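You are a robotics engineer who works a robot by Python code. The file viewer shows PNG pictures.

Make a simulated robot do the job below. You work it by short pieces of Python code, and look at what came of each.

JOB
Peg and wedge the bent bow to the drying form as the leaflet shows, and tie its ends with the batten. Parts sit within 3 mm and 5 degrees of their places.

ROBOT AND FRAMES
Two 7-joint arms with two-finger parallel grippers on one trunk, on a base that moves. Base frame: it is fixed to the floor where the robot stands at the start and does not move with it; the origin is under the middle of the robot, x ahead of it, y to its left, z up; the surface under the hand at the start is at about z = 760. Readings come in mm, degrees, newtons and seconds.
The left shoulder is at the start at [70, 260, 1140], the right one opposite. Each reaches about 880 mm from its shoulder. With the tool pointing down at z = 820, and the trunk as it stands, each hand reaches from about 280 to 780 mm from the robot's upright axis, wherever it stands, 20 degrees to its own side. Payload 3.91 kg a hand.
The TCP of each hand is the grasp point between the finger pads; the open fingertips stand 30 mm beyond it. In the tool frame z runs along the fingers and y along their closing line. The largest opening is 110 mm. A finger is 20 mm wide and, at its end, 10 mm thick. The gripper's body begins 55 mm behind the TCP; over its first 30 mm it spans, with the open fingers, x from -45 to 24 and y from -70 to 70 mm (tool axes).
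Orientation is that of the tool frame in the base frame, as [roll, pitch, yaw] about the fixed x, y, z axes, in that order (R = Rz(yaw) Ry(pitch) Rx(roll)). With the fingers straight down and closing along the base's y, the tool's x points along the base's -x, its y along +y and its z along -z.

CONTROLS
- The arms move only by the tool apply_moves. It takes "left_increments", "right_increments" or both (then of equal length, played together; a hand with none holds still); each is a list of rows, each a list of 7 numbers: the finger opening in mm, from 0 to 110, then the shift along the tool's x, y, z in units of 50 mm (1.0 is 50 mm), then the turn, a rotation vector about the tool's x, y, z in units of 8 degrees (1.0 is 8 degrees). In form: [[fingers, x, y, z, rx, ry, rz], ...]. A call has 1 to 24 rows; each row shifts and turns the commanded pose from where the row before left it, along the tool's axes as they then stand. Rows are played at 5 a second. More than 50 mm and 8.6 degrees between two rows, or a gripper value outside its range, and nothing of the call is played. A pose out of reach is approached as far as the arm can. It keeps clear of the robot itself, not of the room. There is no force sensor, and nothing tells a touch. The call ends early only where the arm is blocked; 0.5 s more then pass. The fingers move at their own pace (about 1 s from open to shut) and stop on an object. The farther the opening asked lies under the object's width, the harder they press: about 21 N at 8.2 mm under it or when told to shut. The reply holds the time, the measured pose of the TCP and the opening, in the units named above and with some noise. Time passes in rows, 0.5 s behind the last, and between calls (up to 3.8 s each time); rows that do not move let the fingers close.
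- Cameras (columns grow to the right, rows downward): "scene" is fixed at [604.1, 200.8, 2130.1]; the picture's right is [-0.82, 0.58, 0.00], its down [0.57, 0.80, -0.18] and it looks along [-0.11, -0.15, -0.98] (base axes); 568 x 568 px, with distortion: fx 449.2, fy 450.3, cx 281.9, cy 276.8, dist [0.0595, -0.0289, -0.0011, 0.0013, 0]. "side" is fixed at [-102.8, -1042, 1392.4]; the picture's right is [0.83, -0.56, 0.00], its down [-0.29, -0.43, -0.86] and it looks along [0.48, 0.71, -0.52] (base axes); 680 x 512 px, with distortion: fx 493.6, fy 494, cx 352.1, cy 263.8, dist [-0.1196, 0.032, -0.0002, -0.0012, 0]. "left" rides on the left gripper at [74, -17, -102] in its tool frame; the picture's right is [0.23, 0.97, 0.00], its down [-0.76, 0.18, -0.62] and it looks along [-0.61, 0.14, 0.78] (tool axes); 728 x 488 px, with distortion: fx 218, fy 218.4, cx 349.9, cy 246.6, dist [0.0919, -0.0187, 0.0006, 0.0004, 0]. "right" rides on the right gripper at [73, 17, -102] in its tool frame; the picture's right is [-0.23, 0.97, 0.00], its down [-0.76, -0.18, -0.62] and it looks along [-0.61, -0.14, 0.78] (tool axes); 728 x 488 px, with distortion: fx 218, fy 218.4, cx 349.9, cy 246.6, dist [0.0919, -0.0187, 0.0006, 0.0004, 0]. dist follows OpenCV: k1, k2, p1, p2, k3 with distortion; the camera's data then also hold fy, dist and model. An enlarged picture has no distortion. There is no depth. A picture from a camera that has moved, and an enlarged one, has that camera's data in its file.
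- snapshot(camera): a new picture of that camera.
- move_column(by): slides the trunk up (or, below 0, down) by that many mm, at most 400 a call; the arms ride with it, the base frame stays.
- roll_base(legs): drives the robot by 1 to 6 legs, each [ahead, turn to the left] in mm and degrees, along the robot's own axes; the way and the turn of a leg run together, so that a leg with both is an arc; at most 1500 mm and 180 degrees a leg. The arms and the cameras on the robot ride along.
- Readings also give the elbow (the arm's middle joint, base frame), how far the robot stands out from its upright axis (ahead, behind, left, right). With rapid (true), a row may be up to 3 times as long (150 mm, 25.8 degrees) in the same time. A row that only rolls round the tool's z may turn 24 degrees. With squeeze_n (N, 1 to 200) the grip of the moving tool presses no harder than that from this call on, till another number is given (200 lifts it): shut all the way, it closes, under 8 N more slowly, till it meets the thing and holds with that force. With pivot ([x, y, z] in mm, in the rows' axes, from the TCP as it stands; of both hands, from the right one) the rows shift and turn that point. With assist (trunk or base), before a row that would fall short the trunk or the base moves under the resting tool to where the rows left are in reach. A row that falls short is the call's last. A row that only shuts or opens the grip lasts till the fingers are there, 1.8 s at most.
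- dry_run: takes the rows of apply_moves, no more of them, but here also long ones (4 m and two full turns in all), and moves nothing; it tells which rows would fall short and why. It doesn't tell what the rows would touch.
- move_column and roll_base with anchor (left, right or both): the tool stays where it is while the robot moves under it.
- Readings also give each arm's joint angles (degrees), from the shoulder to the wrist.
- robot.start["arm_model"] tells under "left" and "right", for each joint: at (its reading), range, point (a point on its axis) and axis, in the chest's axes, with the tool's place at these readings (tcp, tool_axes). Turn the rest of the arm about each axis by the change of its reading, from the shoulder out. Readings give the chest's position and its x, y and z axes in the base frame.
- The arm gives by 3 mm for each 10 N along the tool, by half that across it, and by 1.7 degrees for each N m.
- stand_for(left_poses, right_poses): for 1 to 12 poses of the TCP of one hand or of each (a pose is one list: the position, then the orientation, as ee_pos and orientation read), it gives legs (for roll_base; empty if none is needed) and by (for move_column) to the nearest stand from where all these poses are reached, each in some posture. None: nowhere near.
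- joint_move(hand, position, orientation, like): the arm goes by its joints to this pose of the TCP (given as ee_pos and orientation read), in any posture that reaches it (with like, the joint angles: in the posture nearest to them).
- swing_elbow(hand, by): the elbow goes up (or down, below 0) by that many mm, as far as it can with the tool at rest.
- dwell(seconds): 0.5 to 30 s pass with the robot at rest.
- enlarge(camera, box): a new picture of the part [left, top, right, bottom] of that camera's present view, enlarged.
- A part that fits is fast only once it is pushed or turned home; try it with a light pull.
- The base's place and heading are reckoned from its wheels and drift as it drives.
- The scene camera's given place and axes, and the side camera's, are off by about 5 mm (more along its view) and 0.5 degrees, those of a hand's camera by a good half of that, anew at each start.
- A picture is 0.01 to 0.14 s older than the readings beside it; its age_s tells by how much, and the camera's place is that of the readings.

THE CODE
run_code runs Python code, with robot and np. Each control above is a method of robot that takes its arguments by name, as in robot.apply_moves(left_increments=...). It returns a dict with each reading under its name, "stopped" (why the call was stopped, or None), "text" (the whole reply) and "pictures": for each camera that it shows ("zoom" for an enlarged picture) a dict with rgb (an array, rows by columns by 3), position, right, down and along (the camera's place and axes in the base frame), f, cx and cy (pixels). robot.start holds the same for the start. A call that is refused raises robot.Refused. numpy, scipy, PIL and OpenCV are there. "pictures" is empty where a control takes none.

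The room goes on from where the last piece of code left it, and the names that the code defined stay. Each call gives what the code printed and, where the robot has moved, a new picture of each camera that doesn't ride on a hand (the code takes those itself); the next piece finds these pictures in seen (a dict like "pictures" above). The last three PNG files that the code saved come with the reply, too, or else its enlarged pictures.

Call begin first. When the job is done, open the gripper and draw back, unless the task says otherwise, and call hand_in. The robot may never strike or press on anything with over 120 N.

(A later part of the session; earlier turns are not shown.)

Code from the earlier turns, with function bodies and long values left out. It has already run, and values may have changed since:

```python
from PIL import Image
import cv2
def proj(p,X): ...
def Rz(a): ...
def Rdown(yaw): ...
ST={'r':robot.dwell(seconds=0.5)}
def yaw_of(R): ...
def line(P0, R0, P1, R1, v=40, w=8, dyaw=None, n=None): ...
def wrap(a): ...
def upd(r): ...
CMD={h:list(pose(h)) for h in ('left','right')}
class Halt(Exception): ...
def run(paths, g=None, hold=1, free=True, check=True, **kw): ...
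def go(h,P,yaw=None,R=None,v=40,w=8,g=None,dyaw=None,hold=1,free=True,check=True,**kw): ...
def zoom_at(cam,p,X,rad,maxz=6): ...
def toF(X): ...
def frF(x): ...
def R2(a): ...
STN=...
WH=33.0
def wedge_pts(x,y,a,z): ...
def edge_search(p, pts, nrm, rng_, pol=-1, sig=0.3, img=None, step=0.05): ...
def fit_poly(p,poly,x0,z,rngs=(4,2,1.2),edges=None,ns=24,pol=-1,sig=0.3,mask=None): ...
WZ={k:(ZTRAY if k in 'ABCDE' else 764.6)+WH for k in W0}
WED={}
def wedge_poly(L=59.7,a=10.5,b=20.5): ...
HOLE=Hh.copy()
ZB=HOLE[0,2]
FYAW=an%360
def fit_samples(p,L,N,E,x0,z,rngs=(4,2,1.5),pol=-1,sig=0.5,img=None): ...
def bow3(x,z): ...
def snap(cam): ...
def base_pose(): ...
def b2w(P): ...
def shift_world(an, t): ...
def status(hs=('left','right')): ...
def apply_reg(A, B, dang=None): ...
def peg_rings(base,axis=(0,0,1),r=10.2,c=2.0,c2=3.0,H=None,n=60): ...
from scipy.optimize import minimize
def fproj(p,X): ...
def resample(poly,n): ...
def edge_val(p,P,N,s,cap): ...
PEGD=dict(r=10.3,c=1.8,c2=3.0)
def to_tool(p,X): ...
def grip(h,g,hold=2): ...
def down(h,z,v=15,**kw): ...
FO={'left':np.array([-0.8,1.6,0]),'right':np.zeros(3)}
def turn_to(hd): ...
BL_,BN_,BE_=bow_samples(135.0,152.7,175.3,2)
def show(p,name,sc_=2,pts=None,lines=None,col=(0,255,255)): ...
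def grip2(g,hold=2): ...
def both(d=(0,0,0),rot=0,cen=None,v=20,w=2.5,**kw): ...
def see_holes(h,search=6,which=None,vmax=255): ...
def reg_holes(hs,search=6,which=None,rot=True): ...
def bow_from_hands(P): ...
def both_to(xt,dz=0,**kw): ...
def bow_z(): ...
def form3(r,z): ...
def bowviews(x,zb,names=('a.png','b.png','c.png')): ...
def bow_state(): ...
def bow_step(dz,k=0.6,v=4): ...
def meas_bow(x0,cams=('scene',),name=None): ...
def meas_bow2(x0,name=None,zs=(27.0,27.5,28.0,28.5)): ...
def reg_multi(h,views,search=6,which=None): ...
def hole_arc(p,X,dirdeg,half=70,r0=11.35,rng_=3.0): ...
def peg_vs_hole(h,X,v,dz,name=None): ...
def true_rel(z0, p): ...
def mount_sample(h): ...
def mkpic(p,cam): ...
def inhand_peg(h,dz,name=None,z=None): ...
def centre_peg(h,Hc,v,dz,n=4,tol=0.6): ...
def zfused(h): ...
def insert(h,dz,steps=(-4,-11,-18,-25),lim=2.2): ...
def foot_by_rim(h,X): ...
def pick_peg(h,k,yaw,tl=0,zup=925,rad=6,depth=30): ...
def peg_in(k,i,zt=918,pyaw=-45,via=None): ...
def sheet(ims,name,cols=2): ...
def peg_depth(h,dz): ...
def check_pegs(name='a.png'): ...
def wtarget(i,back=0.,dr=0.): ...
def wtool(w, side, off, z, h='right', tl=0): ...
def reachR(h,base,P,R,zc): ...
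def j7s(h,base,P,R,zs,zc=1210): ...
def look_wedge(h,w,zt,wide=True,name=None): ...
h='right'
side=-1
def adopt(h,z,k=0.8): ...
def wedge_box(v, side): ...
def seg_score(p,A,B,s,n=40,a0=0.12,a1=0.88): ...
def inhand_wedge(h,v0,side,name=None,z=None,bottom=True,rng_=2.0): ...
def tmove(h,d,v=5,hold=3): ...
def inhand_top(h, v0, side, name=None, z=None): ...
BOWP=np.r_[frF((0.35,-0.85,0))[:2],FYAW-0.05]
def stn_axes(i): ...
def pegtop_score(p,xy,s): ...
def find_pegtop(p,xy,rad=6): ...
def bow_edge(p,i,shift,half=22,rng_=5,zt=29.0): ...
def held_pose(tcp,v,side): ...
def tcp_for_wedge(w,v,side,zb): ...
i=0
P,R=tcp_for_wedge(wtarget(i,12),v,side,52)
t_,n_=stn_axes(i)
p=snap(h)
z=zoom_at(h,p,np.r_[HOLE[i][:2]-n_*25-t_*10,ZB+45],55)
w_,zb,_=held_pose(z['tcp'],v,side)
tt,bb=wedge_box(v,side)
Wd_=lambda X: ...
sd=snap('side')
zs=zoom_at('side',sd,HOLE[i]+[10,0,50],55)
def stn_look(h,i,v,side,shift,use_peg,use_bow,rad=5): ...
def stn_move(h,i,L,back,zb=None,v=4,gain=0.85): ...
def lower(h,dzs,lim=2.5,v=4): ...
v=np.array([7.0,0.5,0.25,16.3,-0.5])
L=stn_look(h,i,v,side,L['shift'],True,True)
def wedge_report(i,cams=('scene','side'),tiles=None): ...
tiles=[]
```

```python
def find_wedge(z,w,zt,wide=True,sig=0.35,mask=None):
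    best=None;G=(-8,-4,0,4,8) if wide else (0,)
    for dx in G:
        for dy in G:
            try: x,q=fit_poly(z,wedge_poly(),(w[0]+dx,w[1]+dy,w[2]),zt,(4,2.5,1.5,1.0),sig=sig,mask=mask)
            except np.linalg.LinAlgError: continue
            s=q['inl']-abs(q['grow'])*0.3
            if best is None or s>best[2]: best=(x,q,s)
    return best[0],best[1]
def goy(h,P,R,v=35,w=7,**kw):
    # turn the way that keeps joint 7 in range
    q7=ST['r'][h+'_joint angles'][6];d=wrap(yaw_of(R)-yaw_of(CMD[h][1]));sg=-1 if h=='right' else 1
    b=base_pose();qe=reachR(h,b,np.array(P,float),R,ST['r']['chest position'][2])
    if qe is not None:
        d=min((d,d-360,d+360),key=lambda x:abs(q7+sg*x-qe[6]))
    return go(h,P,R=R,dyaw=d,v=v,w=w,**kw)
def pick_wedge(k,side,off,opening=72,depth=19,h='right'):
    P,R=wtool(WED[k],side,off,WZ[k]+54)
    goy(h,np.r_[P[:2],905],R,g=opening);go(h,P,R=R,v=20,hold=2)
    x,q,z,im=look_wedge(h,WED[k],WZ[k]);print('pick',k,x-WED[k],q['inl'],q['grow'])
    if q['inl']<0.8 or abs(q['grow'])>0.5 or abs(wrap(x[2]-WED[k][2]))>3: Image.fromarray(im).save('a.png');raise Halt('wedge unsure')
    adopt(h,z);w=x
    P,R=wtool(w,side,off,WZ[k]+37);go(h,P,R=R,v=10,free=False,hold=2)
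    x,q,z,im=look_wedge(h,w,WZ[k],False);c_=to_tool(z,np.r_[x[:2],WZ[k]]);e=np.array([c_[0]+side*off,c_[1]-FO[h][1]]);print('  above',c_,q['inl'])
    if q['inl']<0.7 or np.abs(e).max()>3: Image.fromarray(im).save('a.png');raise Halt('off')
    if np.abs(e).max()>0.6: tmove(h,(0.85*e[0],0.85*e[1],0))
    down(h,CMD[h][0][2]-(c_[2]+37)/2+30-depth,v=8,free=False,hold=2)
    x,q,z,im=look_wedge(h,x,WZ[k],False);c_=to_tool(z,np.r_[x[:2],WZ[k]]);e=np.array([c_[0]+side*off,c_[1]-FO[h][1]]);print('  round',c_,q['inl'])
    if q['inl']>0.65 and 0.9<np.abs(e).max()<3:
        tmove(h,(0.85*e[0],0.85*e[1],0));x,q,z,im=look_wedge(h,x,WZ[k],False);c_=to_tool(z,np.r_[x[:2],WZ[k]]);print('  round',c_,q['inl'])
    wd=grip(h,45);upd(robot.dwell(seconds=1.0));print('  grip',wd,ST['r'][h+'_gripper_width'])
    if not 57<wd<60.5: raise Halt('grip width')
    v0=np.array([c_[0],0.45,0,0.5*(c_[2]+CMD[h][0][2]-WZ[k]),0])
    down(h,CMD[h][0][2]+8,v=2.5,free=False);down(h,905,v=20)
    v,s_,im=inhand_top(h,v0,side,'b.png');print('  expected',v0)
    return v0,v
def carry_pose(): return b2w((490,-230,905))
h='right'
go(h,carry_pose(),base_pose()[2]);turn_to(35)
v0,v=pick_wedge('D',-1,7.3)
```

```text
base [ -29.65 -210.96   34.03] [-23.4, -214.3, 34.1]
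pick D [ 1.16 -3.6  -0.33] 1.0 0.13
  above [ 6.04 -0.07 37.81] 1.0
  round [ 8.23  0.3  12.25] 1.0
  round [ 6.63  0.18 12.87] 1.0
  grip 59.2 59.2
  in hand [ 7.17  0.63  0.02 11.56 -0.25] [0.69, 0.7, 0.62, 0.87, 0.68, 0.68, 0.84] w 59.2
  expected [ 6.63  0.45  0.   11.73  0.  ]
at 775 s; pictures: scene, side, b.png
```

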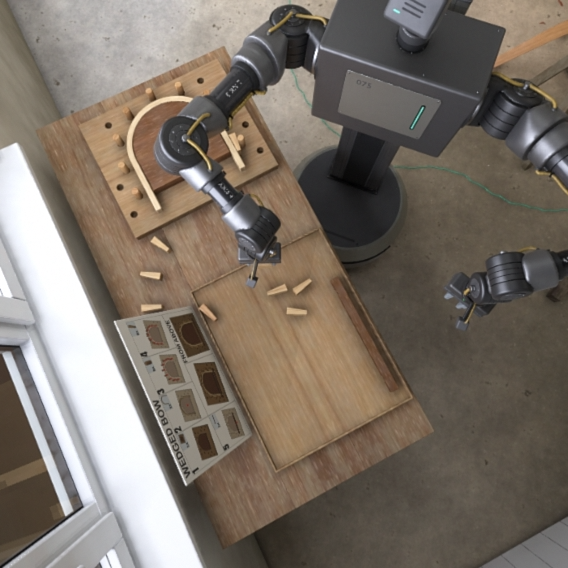

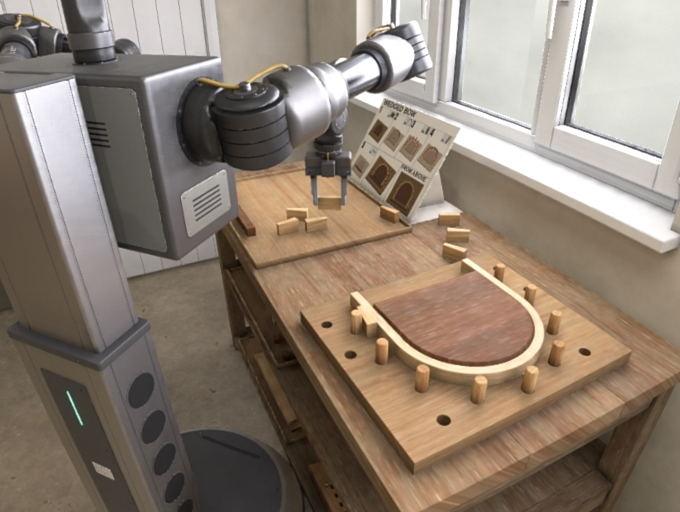

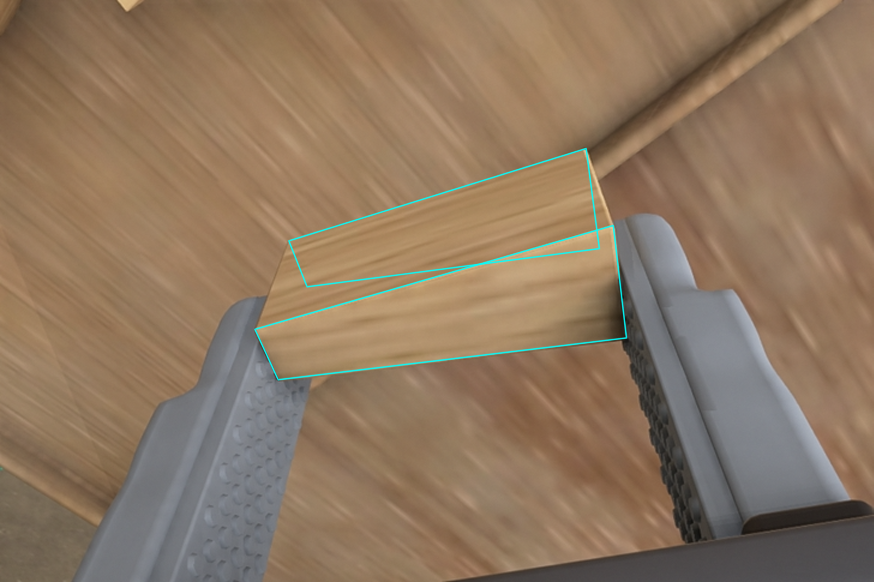

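```python
FREE=[9,10,11,12,13,14];PLACED={0:'F'};WIM={}
def place_wedge(i,v0,v,side,back=12,h='right',reg=True):
    P,R=tcp_for_wedge(wtarget(i,back),v,side,53)
    t,n=stn_axes(i)
    goy(h,np.r_[P[:2],905],R,v=30,w=6);upd(robot.dwell(seconds=0.5))
    if reg:
        o=see_holes(h,9,FREE);print({j:(o[j]-HOLE[j])[:2].round(1).tolist() for j in o})
        near=[j for j in o if np.linalg.norm(HOLE[j]-HOLE[i])<200]
        if near: apply_reg([o[j][:2] for j in near],[HOLE[j][:2] for j in near],0.0)
    v2,s_,im=inhand_top(h,v,side)
    if abs(v2[3]-v[3])>2 or abs(v2[0]-v[0])>1.6 or abs(v2[4])>3.5: Image.fromarray(im).save('a.png');raise Halt('moved in hand')
    v=(v+v2)/2
    if abs(v[3]-v0[3])<1.5: v[3]=(v[3]+v0[3])/2;v[0]=(v[0]+v0[0])/2
    P,R=tcp_for_wedge(wtarget(i,back),v,side,53);go(h,P,R=R,v=10,hold=3)
    peg=side>0;bow=side<0;n0=back*0.083
    L=stn_look(h,i,v,side,np.zeros(2),peg,bow,6);CMD[h][0][2]+=0.6*(L['z']['tcp'][0][2]-CMD[h][0][2])
    def need(L):
        if not L['ok']: Image.fromarray(L['im']).save('a.png');raise Halt('landmark unsure')
    for it in range(4):
        need(L)
        if abs(L['n']-n0)<0.8 and abs(L['t']+back)<2: break
        stn_move(h,i,L,back);L=stn_look(h,i,v,side,L['shift'],peg,bow,4)
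    stn_move(h,i,L,back,zb=35,gain=0.5);L=stn_look(h,i,v,side,L['shift'],peg,bow,4)
    for it in range(3):
        need(L)
        if abs(L['n']-n0)<0.7: break
        stn_move(h,i,L,back);L=stn_look(h,i,v,side,L['shift'],peg,bow,4)
    if abs(L['n']-n0)>1.1: Image.fromarray(L['im']).save('a.png');raise Halt('not centred')
    lower(h,(-9,-12,-(L['zb']-21-2.5)))
    L=stn_look(h,i,v,side,L['shift'],True,bow,4);need(L)
    stn_move(h,i,L,0.3,zb=1.8,v=3);L=stn_look(h,i,v,side,L['shift'],True,False,3);need(L)
    for it in range(2):
        if abs(L['t'])<0.7 and abs(L['n'])<0.7: break
        stn_move(h,i,L,0);L=stn_look(h,i,v,side,L['shift'],True,False,3);need(L)
    lower(h,(-(L['zb']+0.9),),lim=9,v=2);L=stn_look(h,i,v,side,L['shift'],True,False,3)
    grip(h,66,2)
    down(h,CMD[h][0][2]+22,v=6,free=False);down(h,ZB+45+48,v=12,free=False);upd(robot.dwell(seconds=0.5))
    tiles=[];wedge_report(i,('right','side'),tiles);WIM[i]=tiles;PLACED[i]=1
    shift_world(0,-0.7*L['shift'])
    down(h,905)
def to_form(hd=4.6):
    goy('right',carry_pose(),CMD['right'][1],v=30);turn_to(hd)
to_form()
place_wedge(1,v0,v,-1);sheet(WIM[1],'a.png',2)
```

```text
base [ -29.75 -211.86    5.02] [-24.5, -212.4, 4.9]
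{9: [-0.5, -0.4], 11: [0.7, -0.2]}
reg 0.0 [-0.1  0.3] res [0.59 0.59] DR [-6.04 -0.23  0.08]
  in hand [ 6.61  0.5   0.1  12.18  1.32] [0.76, 0.69, 0.87, 0.81, 0.81, 0.86, 0.85] w 59.2
  st1 zb 52.0 wedge t -13.1 n 1.3 a 0.0 | shift [-0.45  0.05]  bow [0.05 0.05 0.85 0.1 ]
  st1 zb 34.6 wedge t -11.8 n 1.3 a 0.1 | shift [ 0.2  -0.02]  bow [-1.25  0.1  -0.05  0.15]
   lag [ 0.51  0.31 -0.91]
   lag [ 0.55 -0.1  -0.34]
   lag [-0.45  0.77  0.43]
  st1 zb 3.7 wedge t -11.2 n 0.9 a -0.1 | shift [-0.75  0.48]  peg(t,n) 0.4 1.2 s0.58 bow [-0.1   0.03  1.35  0.05]
  st1 zb 1.0 wedge t 0.0 n 0.4 a 0.0 | shift [0.82 0.31]  peg(t,n) 0.4 -0.8 s0.60
   lag [-0.16  1.    0.02]
  st1 zb -0.5 wedge t -0.1 n -0.0 a -0.2 | shift [-0.65  0.48]  peg(t,n) 0.4 0.7 s0.59
  wedge 1 right t -0.1 n -1.0 a 0.1 {'grow': np.float64(0.08), 'inl': np.float64(1.0), 'per': [-0.08, 0.02, -0.08, 0.01]}
  wedge 1 side t -0.1 n -1.3 a -0.0 {'grow': np.float64(-0.04), 'inl': np.float64(0.65), 'per': [0.08, 0.06, 0.06, -0.06]}
at 795 s; pictures: scene, side, a.png
```

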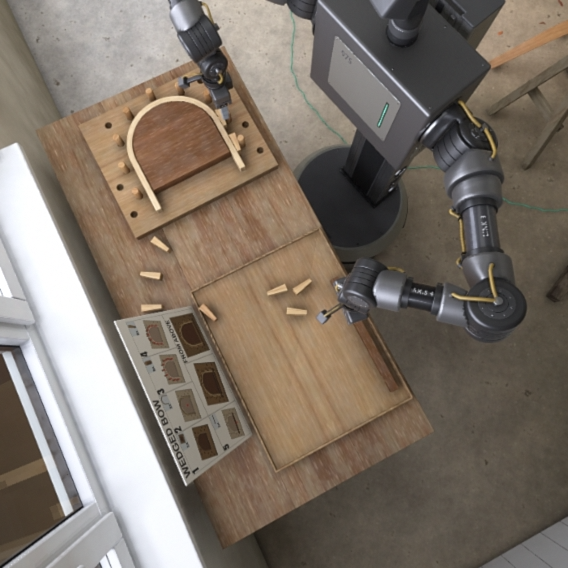

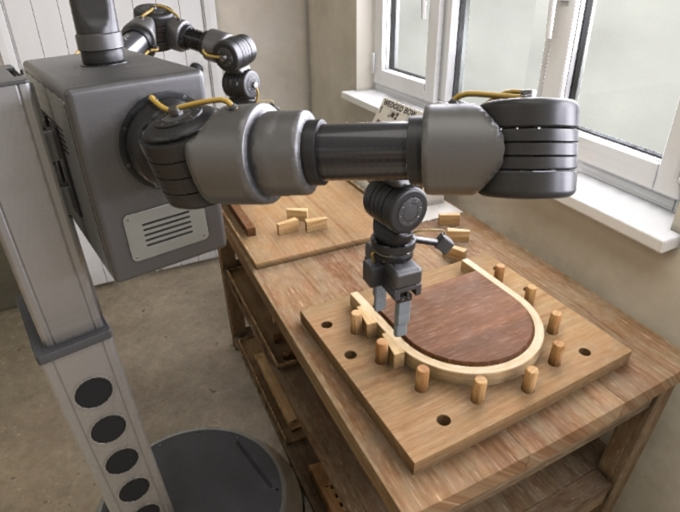

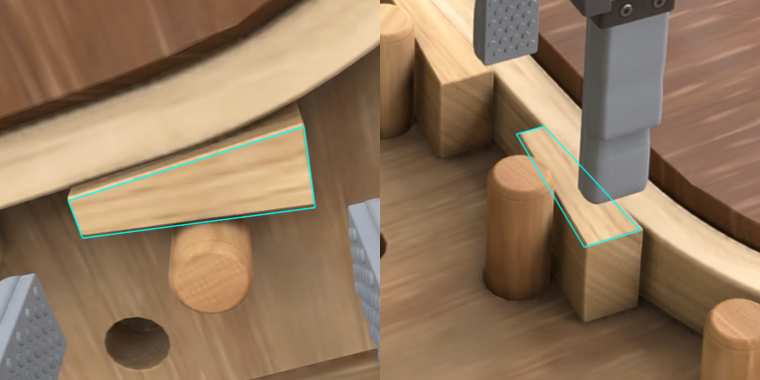

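```python
def to_tray(hd=35):
    goy('right',carry_pose(),Rdown(base_pose()[2]),v=35);turn_to(hd)
def update_bow():
    global BOWP
    z=zoom_at('scene',snap('scene'),frF((0,-10,29)),215)
    x,q=fit_samples(z,BL_,BN_,BE_,BOWP,ZB+29.5,(2.5,1.5,1.2),sig=0.5);print('bow',toF(np.r_[x[:2],ZB])[:2],round(wrap(x[2]-FYAW),2),q['inl']);return x
# clearance of the fingers from the other wedges
from matplotlib.path import Path
def seg_dist(A,B):
    d=1e9
    for X,Y in ((A,B),(B,A)):
        for p in X:
            for a,b in zip(Y,np.roll(Y,-1,0)):
                s=np.clip((p-a)@(b-a)/((b-a)@(b-a)),0,1);d=min(d,np.linalg.norm(p-a-s*(b-a)))
        if Path(Y).contains_points(X).any(): return -1
    return d
def finger_clear(k,off,op,others):
    w=WED[k];out={}
    for sg in (1,-1):
        F=np.array([[op/2,off-10.5],[op/2+10.5,off-10.5],[op/2+10.5,off+10.5],[op/2,off+10.5]])*[sg,1]@R2(w[2]).T+w[:2]
        for o in others: out[o]=round(min(out.get(o,1e9),seg_dist(F,wedge_pts(*WED[o],0)[:,:2])),1)
    return out
print(finger_clear('C',5,66,'AB'),finger_clear('A',5,66,'BC'),finger_clear('B',5,70,'AC'),finger_clear('A',5,70,'B'))
```

```text
Traceback (most recent call last):
  File "code92", line 8, in <module>
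    from matplotlib.path import Path
ModuleNotFoundError: No module named 'matplotlib'
at 795 s; pictures: none, as the robot has not moved
```

```python
def seg_dist(A,B):
    return min(-cv2.pointPolygonTest(Y.astype(np.float32),(float(p[0]),float(p[1])),True) for X,Y in ((A,B),(B,A)) for p in X)
def finger_clear(k,off,op,others):
    w=WED[k];out={}
    for sg in (1,-1):
        F=np.array([[op/2,off-10.5],[op/2+10.5,off-10.5],[op/2+10.5,off+10.5],[op/2,off+10.5]])*[sg,1]@R2(w[2]).T+w[:2]
        for o in others: out[o]=round(min(out.get(o,1e9),seg_dist(F,wedge_pts(*WED[o],0)[:,:2])),1)
    return out
print(finger_clear('C',5,66,'AB'),finger_clear('A',5,66,'BC'),finger_clear('B',5,70,'AC'),finger_clear('A',5,70,'B'))
```

```text
{'A': 3.4, 'B': 48.3} {'B': 37.3, 'C': 2.6} {'A': 48.4, 'C': 39.8} {'B': 35.9}
at 795 s; pictures: none, as the robot has not moved
```

```python
to_tray(35)
v0,v=pick_wedge('C',-1,5.0,66,depth=18)
to_form()
place_wedge(2,v0,v,-1);sheet(WIM[2],'a.png',2)
```

```text
base [ -28.39 -210.99   34.48] [-23.6, -210.9, 34.5]
pick C [ 0.51 -2.35 -0.53] 1.0 0.07
  above [ 5.65 -0.54 37.14] 0.79
  round [ 4.74  0.96 12.06] 0.92
  grip 58.9 58.9
  in hand [ 5.21  0.17  0.15 11.72 -0.28] [0.54, 0.66, 0.57, 0.7, 0.85, 0.68, 0.71] w 58.9
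  expected [ 4.74  0.45  0.   11.99  0.  ]
base [ -29.09 -212.4     4.88] [-20.6, -212.8, 4.9]
{10: [-0.6, -0.1]}
reg 0.0 [0.64 0.08] res [0.] DR [-4.94 -0.48  0.08]
  in hand [ 5.55  0.53 -0.15 11.5  -0.32] [0.72, 0.59, 0.87, 0.85, 0.77, 0.88, 0.81] w 58.9
  st2 zb 52.9 wedge t -12.6 n 0.7 a -0.2 | shift [0.6  0.26]  bow [-1.26  0.05 -0.05  0.05]
  st2 zb 35.6 wedge t -13.0 n 0.5 a -0.2 | shift [1.42 0.63]  bow [-1.61  0.12 -0.2   0.1 ]
   lag [ 1.75 -0.39  1.3 ]
   lag [0.53 0.1  0.04]
   lag [ 0.28  0.06 -0.03]
  st2 zb 1.9 wedge t -12.1 n 0.8 a -0.0 | shift [-0.14  0.4 ]  peg(t,n) 0.4 0.4 s0.55 bow [0.3  0.1  1.85 0.07]
  st2 zb 1.8 wedge t -0.5 n -0.3 a -0.2 | shift [-0.16  0.08]  peg(t,n) 0.1 0.1 s0.57
   lag [ 0.7  -1.05  0.7 ]
  st2 zb -0.1 wedge t -0.3 n -0.3 a -0.1 | shift [-0.07 -0.94]  peg(t,n) -0.8 0.4 s0.57
  wedge 2 right t -0.9 n -1.4 a -0.1 {'grow': np.float64(0.08), 'inl': np.float64(1.0), 'per': [-0.05, 0.02, -0.03, 0.02]}
  wedge 2 side t -0.6 n -1.7 a 0.2 {'grow': np.float64(-0.01), 'inl': np.float64(0.53), 'per': [0.06, 1.23, 0.07, -0.04]}
at 841 s; pictures: scene, side, b.png, a.png
```

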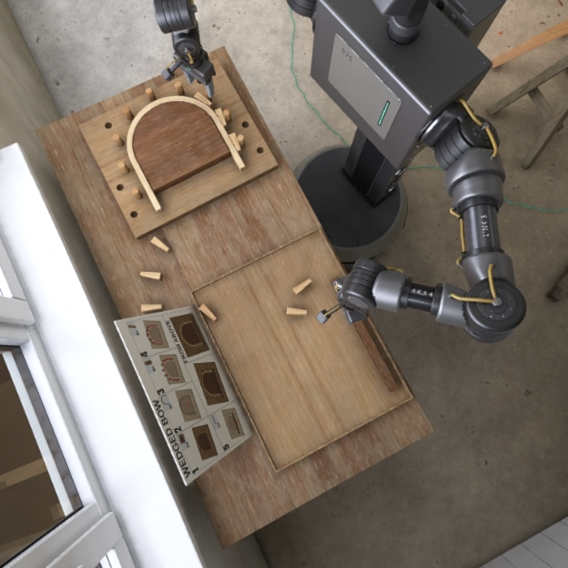

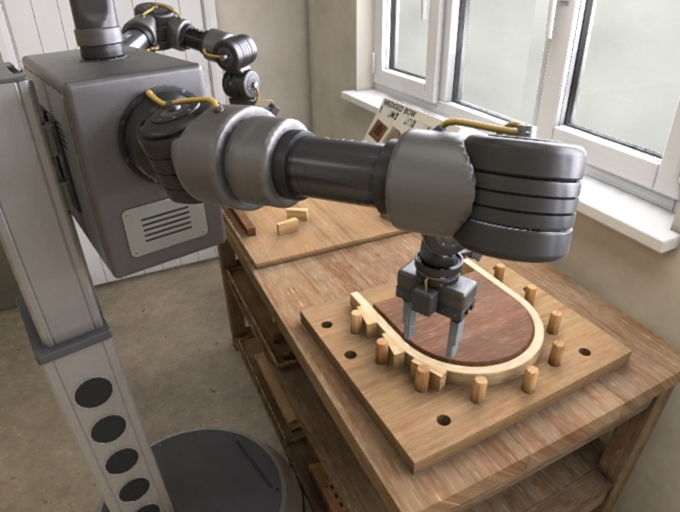

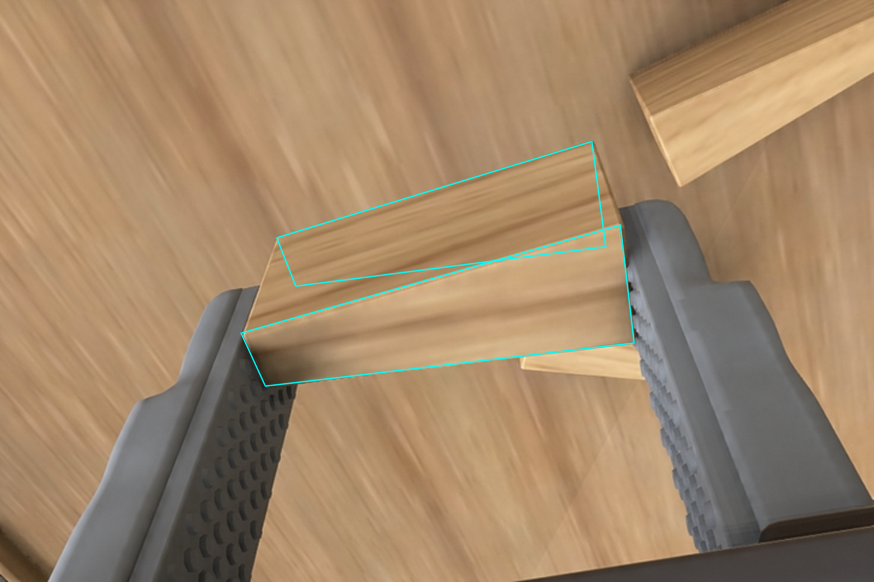

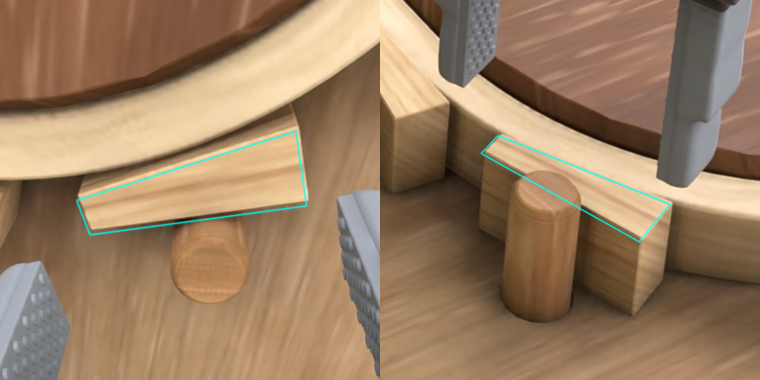

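```python
NB={-1:0.9,1:-0.4}
_stn_look=stn_look
def stn_look(h,i,v,side,shift,use_peg,use_bow,rad=5):
    t,n=stn_axes(i);b=NB[side]*(1 if use_peg else 0.4)
    L=_stn_look(h,i,v,side,shift,use_peg,use_bow,rad)
    L['w']=L['w']-np.r_[n*b,0];L['n']-=b;return L
to_tray(35)
BOWP=update_bow()
v0,v=pick_wedge('A',-1,5.5,70,depth=18)
to_form()
place_wedge(3,v0,v,-1);sheet(WIM[3],'a.png',2)
```

```text
base [ -28.8  -211.16   34.64] [-25.6, -209.4, 34.6]
bow [-0.62 -1.3 ] -0.46 0.68
pick A [ 3.22 -3.03 -0.05] 1.0 0.02
  above [ 6.18  0.13 36.78] 0.8
  round [ 4.45 -0.95 14.67] 0.77
  round [ 5.91  0.33 14.43] 0.8
  grip 59.0 59.0
  in hand [ 6.18  0.39  0.14 13.28  0.93] [0.53, 0.67, 0.82, 0.86, 0.56, 0.76, 0.75] w 59.0
  expected [ 5.91  0.45  0.   13.27  0.  ]
base [ -27.5  -210.06    5.68] [-23.7, -209.6, 5.9]
{}
  in hand [ 6.65  0.59  0.34 13.15 -0.26] [0.59, 0.55, 0.8, 0.86, 0.74, 0.66, 0.75] w 59.0
  st3 zb 52.9 wedge t -11.6 n 0.5 a 0.0 | shift [0.31 0.42]  bow [-1.1   0.04  0.05  0.1 ]
  st3 zb 53.3 wedge t -12.6 n 1.3 a -0.0 | shift [-0.12 -0.16]  bow [0.2  0.   1.25 0.09]
  st3 zb 33.5 wedge t -12.2 n 1.8 a 0.0 | shift [0.7  0.96]  bow [-2.06  0.05 -0.73  0.08]
   lag [-0.4   0.32 -0.24]
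   lag [-0.28  0.49 -0.58]
   lag [-1.12  1.1   0.04]
  st3 zb 3.8 wedge t -11.2 n 1.8 a -0.0 | shift [-0.43  1.08]  peg(t,n) 1.0 -0.8 s0.55 bow [0.1  0.05 1.46 0.06]
  st3 zb 1.5 wedge t -1.1 n 0.5 a 0.1 | shift [0.76 0.79]  peg(t,n) -0.1 -1.1 s0.55
  st3 zb 2.4 wedge t 0.1 n 0.0 a -0.0 | shift [-0.3   0.05]  peg(t,n) 0.3 0.1 s0.56
  st3 zb 2.3 wedge t -0.1 n 0.2 a 0.0 | shift [-0.33 -0.03]  peg(t,n) 0.2 0.2 s0.55
   lag [0.95 1.62 0.91]
  st3 zb -0.5 wedge t -0.0 n 1.5 a 0.0 | shift [0.99 1.4 ]  peg(t,n) 0.0 -1.7 s0.54
  wedge 3 right t -0.4 n -0.2 a 0.0 {'grow': np.float64(0.07), 'inl': np.float64(1.0), 'per': [-0.04, 0.03, -0.03, 0.03]}
  wedge 3 side t -0.7 n -0.0 a -0.2 {'grow': np.float64(-0.13), 'inl': np.float64(0.71), 'per': [0.09, -0.24, 0.07, -0.13]}
at 885 s; pictures: scene, side, b.png, a.png
```

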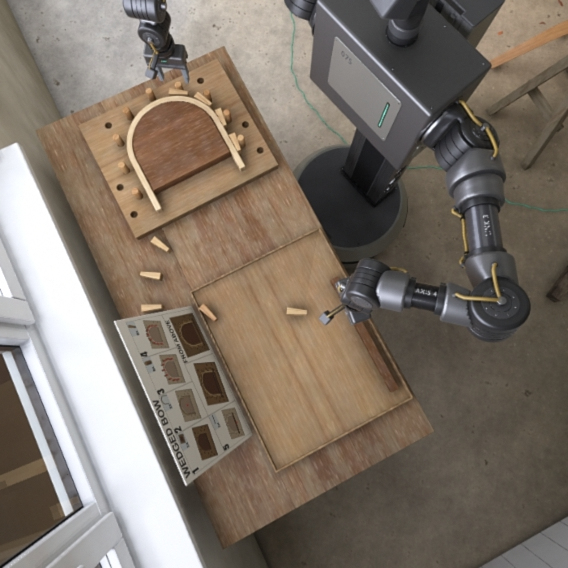

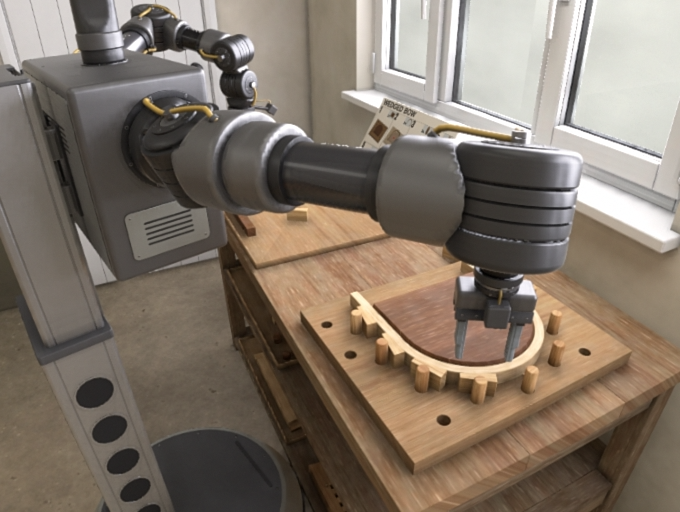

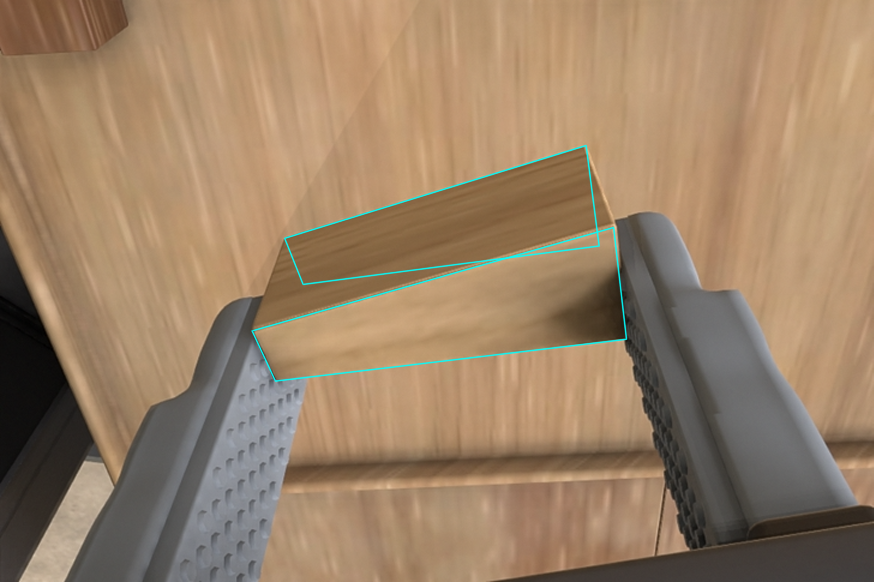

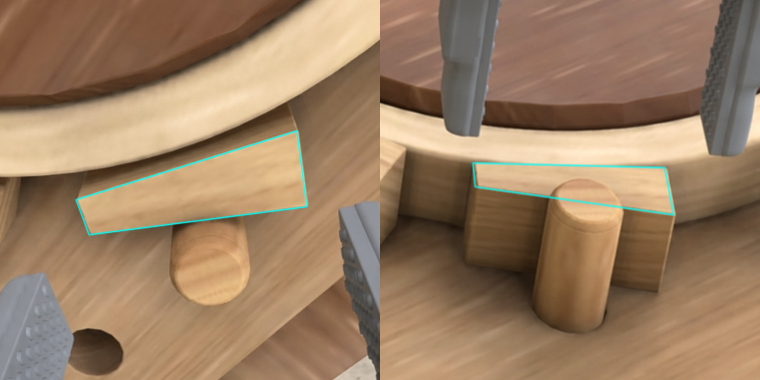

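```python
to_tray(38)
v0,v=pick_wedge('B',-1,5.5,70,depth=18)
x=meas_bow2(BOWP,'a.png',(29.5,))
```

```text
base [ -28.89 -211.44   37.1 ] [-23.8, -209.7, 37.0]
pick B [ 1.58 -4.45 -0.36] 1.0 0.21
  above [ 6.42  0.6  36.14] 0.94
  round [ 4.87 -0.41 12.09] 0.94
  grip 58.9 58.9
  in hand [ 4.95  0.61  0.14 11.7  -0.21] [0.57, 0.69, 0.67, 0.86, 0.67, 0.77, 0.82] w 58.9
  expected [ 4.87  0.45  0.   12.26  0.  ]
29.5 [array([-0.54, -1.16, -0.52,  0.93]), array([-0.71, -1.03, -0.26,  0.86])]
at 904 s; pictures: scene, side, b.png, a.png
```

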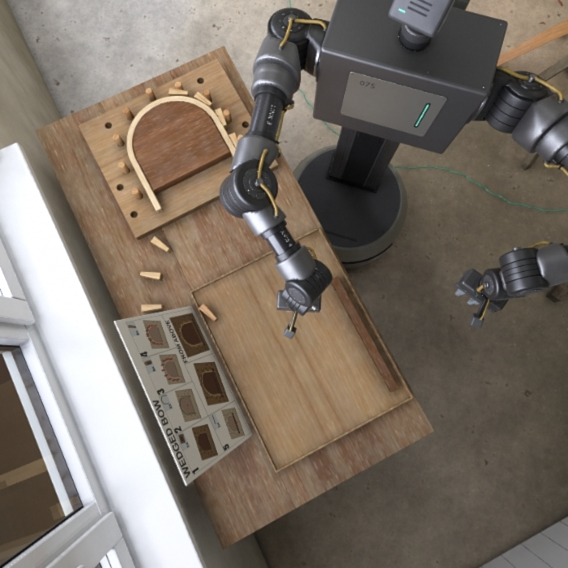

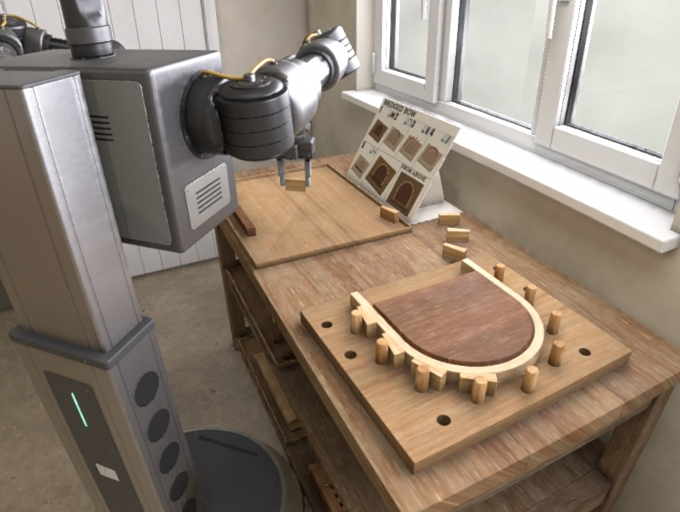

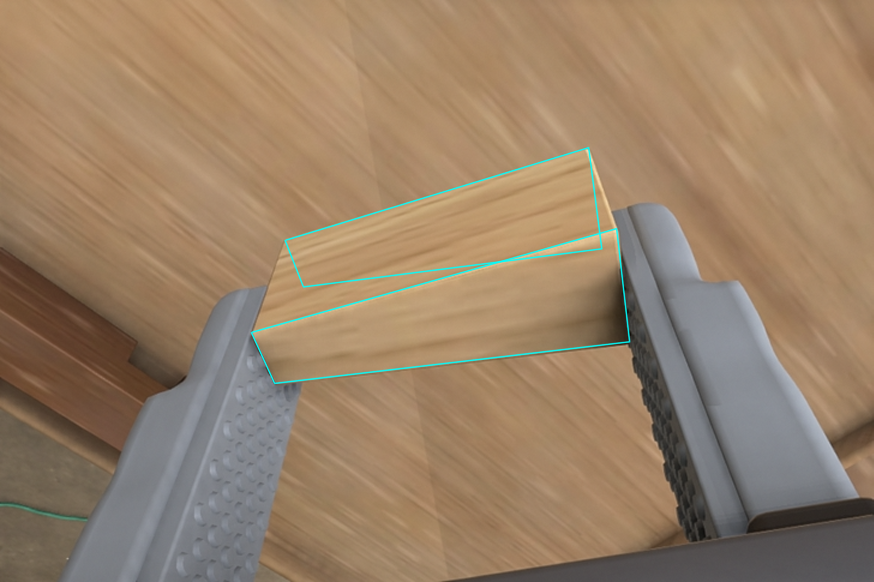

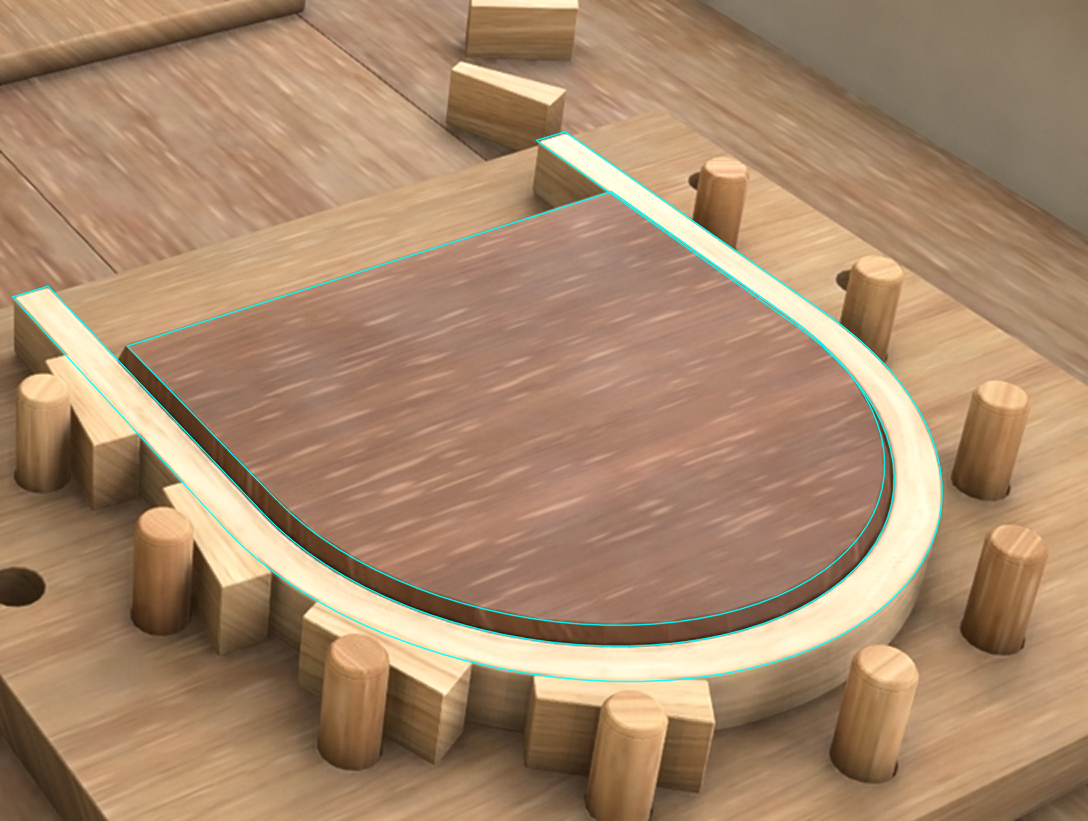

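```python
BOWP=np.r_[frF((-0.6,-1.1,0))[:2],FYAW-0.4]
to_form()
place_wedge(4,v0,v,-1);sheet(WIM[4],'a.png',2)
```

```text
base [ -29.59 -212.04    5.14] [-21.6, -209.9, 5.0]
{11: [0.3, -0.1], 12: [-0.5, 0.1]}
reg 0.0 [ 0.07 -0.  ] res [0.41 0.41] DR [-5.51 -0.81  0.08]
  in hand [ 5.03  0.68  0.07 11.38 -0.31] [0.7, 0.65, 0.72, 0.85, 0.56, 0.63, 0.73] w 58.9
  st4 zb 53.3 wedge t -12.3 n 0.4 a -0.1 | shift [-0.01 -0.07]  bow [-0.55  0.03  0.7   0.07]
  st4 zb 54.2 wedge t -11.7 n 1.0 a -0.2 | shift [-0.13 -1.22]  bow [0.6  0.05 1.71 0.08]
  st4 zb 34.8 wedge t -11.4 n 1.7 a -0.2 | shift [-0.02 -0.15]  bow [-1.75  0.1  -0.4   0.1 ]
   lag [-1.36 -0.54  1.69]
   lag [-0.81 -0.61  1.54]
   lag [ 0.06 -0.31  1.16]
  st4 zb 2.8 wedge t -11.4 n 2.4 a -0.2 | shift [0.62 0.12]  peg(t,n) -0.6 -0.2 s0.57 bow [-1.    0.    0.3   0.05]
  st4 zb 1.8 wedge t -2.0 n -0.1 a -0.2 | shift [-1.12  0.15]  peg(t,n) 1.1 -0.0 s0.56
  st4 zb 1.1 wedge t 0.0 n 0.0 a -0.2 | shift [-0.32 -1.  ]  peg(t,n) 0.2 1.0 s0.58
  st4 zb 1.6 wedge t -0.1 n -0.8 a -0.1 | shift [-0.77 -1.69]  peg(t,n) 0.6 1.8 s0.57
   lag [0.86 0.44 1.31]
  st4 zb -0.5 wedge t 0.1 n 1.0 a -0.2 | shift [ 0.02 -0.59]  peg(t,n) -0.1 0.6 s0.57
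  wedge 4 right t 0.4 n 0.2 a -0.1 {'grow': np.float64(0.04), 'inl': np.float64(1.0), 'per': [-0.11, 0.02, -0.09, 0.06]}
  wedge 4 side t -0.2 n -0.1 a 0.0 {'grow': np.float64(-0.11), 'inl': np.float64(0.88), 'per': [-0.09, 0.04, -0.07, 0.06]}
at 930 s; pictures: scene, side, a.png
```

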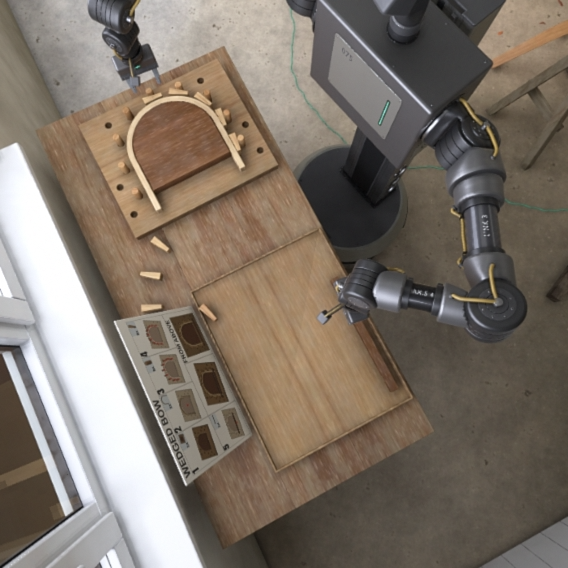

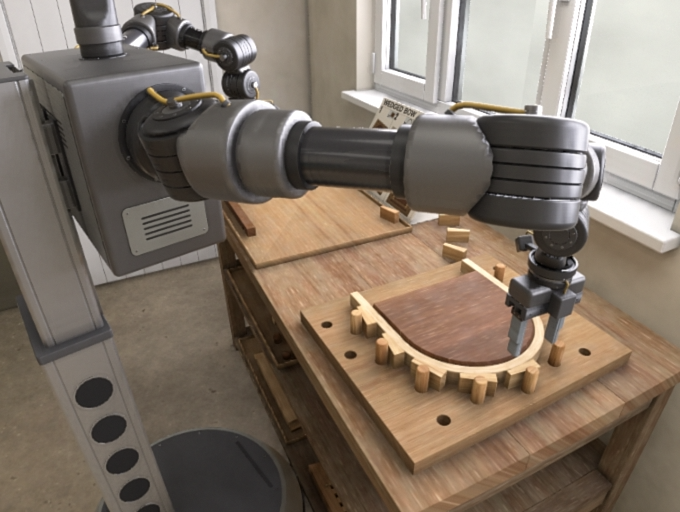

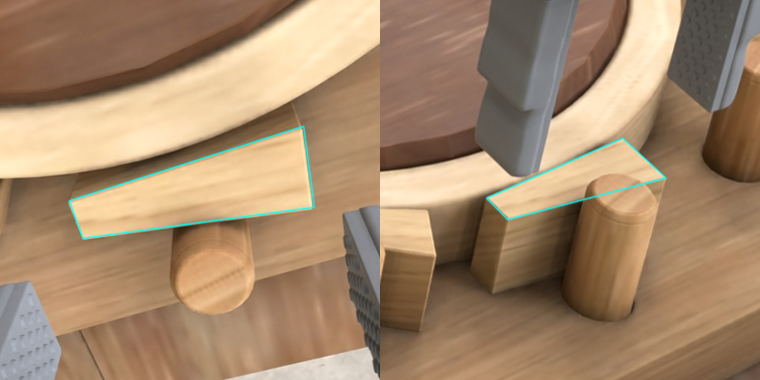

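```python
import inspect
status()
names=['pick_wedge','place_wedge','wtool','wtarget','look_wedge','inhand_top','to_tray','to_form','carry_pose','turn_to','go','goy','down','lower','grip','tmove','finger_clear','wedge_report']
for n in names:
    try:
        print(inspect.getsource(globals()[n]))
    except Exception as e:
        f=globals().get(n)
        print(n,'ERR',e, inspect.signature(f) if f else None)
print(WED); print(WZ); print(NB)
```

```text
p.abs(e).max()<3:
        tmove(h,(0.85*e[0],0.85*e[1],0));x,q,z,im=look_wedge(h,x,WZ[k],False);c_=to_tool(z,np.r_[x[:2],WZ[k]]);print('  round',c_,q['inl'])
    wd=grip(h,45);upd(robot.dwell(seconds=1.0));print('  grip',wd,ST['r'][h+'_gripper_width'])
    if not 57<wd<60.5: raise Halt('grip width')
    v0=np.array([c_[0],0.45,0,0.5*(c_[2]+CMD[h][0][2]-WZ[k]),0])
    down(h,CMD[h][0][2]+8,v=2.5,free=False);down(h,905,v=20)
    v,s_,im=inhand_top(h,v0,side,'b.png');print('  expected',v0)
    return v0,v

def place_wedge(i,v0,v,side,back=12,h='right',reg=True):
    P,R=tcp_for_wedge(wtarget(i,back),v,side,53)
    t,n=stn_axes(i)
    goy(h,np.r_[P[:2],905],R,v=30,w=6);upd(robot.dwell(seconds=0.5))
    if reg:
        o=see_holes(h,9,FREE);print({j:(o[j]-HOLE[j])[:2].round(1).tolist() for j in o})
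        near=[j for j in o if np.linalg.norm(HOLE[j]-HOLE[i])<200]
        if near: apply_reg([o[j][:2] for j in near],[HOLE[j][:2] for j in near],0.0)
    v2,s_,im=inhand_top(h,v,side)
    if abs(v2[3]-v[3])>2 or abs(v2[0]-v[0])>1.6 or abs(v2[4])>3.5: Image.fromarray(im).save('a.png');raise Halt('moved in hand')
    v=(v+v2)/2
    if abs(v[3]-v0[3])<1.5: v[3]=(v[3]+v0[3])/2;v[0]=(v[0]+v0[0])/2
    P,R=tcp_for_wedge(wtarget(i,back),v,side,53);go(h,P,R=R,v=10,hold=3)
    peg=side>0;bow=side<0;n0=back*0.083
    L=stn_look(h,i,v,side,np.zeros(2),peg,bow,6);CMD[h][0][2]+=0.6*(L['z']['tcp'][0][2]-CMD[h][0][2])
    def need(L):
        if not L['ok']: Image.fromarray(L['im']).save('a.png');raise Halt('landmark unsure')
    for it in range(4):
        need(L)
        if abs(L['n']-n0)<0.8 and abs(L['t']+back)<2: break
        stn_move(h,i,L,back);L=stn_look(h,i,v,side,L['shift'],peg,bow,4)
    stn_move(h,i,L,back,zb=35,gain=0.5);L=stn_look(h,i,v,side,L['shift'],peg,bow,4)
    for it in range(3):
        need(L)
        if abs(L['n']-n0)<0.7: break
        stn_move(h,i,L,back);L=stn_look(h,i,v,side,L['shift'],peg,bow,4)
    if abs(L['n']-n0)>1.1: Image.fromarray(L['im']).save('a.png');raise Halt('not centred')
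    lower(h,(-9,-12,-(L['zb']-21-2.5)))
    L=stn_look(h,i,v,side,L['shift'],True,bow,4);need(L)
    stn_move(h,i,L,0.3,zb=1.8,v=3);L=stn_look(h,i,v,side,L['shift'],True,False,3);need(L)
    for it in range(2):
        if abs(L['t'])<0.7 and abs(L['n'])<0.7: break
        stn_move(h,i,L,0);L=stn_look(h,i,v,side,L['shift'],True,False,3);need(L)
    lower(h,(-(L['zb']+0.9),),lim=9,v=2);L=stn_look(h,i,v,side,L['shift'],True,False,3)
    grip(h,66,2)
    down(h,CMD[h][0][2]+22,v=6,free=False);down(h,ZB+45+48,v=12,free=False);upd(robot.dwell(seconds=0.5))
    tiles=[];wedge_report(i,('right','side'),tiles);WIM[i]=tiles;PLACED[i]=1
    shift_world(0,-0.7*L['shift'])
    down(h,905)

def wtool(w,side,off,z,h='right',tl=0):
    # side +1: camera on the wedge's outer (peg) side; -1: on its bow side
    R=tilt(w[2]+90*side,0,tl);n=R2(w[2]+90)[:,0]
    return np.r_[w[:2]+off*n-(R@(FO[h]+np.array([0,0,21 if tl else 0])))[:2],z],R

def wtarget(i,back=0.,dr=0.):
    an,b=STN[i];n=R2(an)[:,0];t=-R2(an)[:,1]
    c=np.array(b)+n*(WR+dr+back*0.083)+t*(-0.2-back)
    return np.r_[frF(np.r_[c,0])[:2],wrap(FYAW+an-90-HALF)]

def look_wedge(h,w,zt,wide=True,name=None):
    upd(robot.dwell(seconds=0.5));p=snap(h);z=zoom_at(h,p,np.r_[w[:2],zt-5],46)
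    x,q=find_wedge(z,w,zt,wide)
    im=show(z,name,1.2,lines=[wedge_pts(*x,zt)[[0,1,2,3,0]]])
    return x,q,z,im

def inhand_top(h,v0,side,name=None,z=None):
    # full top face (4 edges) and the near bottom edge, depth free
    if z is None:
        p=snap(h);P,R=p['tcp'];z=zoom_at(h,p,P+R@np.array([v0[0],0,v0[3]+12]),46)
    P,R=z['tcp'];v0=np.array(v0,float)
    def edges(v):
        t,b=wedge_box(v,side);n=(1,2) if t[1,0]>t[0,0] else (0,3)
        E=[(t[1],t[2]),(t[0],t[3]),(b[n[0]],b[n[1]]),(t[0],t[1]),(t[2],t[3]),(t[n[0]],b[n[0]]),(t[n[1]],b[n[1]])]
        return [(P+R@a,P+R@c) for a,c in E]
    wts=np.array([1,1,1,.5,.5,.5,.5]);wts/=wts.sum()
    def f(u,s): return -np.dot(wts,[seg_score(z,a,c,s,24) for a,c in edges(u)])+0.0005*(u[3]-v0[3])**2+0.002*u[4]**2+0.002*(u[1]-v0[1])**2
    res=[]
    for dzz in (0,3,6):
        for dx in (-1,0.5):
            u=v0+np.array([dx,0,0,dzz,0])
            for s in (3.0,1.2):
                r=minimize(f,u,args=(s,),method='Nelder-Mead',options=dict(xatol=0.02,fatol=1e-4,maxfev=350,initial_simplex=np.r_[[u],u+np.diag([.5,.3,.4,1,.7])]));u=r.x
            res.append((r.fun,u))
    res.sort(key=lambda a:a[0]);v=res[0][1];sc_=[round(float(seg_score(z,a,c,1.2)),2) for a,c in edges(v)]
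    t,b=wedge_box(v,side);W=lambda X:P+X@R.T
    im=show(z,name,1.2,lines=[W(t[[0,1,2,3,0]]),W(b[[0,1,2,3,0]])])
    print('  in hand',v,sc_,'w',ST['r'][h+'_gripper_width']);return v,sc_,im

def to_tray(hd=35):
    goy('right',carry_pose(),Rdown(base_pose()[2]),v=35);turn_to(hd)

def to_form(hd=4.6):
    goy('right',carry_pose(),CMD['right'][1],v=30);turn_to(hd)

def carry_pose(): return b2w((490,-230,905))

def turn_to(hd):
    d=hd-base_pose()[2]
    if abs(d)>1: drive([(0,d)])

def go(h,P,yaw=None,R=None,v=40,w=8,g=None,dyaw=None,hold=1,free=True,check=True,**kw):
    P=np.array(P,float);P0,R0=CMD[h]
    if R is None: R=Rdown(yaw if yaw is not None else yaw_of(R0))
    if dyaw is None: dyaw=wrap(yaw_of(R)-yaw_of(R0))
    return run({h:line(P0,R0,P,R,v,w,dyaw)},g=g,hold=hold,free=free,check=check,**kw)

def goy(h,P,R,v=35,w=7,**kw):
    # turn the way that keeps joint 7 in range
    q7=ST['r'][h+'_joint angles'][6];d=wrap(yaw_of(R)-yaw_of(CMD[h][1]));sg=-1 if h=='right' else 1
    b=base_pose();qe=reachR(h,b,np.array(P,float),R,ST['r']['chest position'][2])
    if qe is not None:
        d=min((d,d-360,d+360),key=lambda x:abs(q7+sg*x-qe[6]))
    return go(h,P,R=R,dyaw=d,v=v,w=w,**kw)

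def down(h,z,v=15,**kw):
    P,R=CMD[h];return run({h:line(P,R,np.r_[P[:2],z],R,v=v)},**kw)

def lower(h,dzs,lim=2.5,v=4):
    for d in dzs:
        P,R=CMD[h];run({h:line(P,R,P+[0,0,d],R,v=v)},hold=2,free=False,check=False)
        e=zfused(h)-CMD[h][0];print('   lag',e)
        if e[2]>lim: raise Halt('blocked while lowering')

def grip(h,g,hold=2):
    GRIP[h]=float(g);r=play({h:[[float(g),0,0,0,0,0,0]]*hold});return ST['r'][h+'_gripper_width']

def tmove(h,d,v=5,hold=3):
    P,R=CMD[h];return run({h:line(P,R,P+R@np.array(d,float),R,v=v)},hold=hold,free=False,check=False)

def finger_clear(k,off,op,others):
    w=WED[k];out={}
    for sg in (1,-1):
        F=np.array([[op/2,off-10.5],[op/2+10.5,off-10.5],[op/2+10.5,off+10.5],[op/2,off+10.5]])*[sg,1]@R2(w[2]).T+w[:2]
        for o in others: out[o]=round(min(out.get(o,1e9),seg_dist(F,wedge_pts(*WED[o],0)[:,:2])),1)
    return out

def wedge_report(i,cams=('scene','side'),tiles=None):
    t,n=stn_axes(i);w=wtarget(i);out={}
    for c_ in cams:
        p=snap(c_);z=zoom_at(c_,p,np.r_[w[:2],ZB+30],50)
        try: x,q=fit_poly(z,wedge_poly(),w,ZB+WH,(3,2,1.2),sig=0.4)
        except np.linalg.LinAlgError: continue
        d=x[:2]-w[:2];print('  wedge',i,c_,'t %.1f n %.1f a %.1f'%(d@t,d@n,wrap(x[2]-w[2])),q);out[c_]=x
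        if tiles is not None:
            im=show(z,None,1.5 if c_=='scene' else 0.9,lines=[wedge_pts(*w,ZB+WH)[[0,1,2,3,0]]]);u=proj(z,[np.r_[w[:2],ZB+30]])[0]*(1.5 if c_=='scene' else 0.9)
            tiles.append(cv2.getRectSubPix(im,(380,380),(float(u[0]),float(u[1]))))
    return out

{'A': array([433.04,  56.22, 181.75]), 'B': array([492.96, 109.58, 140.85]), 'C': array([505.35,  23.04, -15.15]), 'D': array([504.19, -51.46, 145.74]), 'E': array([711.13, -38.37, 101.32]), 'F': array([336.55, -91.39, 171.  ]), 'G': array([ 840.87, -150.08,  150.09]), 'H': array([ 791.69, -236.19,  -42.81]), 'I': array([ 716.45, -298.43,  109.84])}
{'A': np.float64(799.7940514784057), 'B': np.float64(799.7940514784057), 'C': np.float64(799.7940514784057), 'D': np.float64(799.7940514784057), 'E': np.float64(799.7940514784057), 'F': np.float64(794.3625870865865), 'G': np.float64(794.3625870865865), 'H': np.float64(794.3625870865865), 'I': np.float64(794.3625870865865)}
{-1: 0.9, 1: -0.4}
at 930 s; pictures: none, as the robot has not moved
```

```python
status()
p=snap('scene');show(p,'a.png',1.6);p=snap('side');show(p,'b.png',1.5)
```

```text
left [388.53 179.15 959.7 ] [179.7    0.2  -15.12] w 27.9 q [111.1, 50.8, -118.2, 118.9, -73.4, 6.2, -44.6]
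right [ 476.56 -708.93  905.1 ] [-179.9    -0.1    79.08] w 65.8 q [104.9, 67.2, -120.6, 93.6, -72.8, 4.8, -138.3]
base [ -27.63 -211.63    5.13] chest z 1209.8 t 929.8
at 930 s; pictures: a.png, b.png
```

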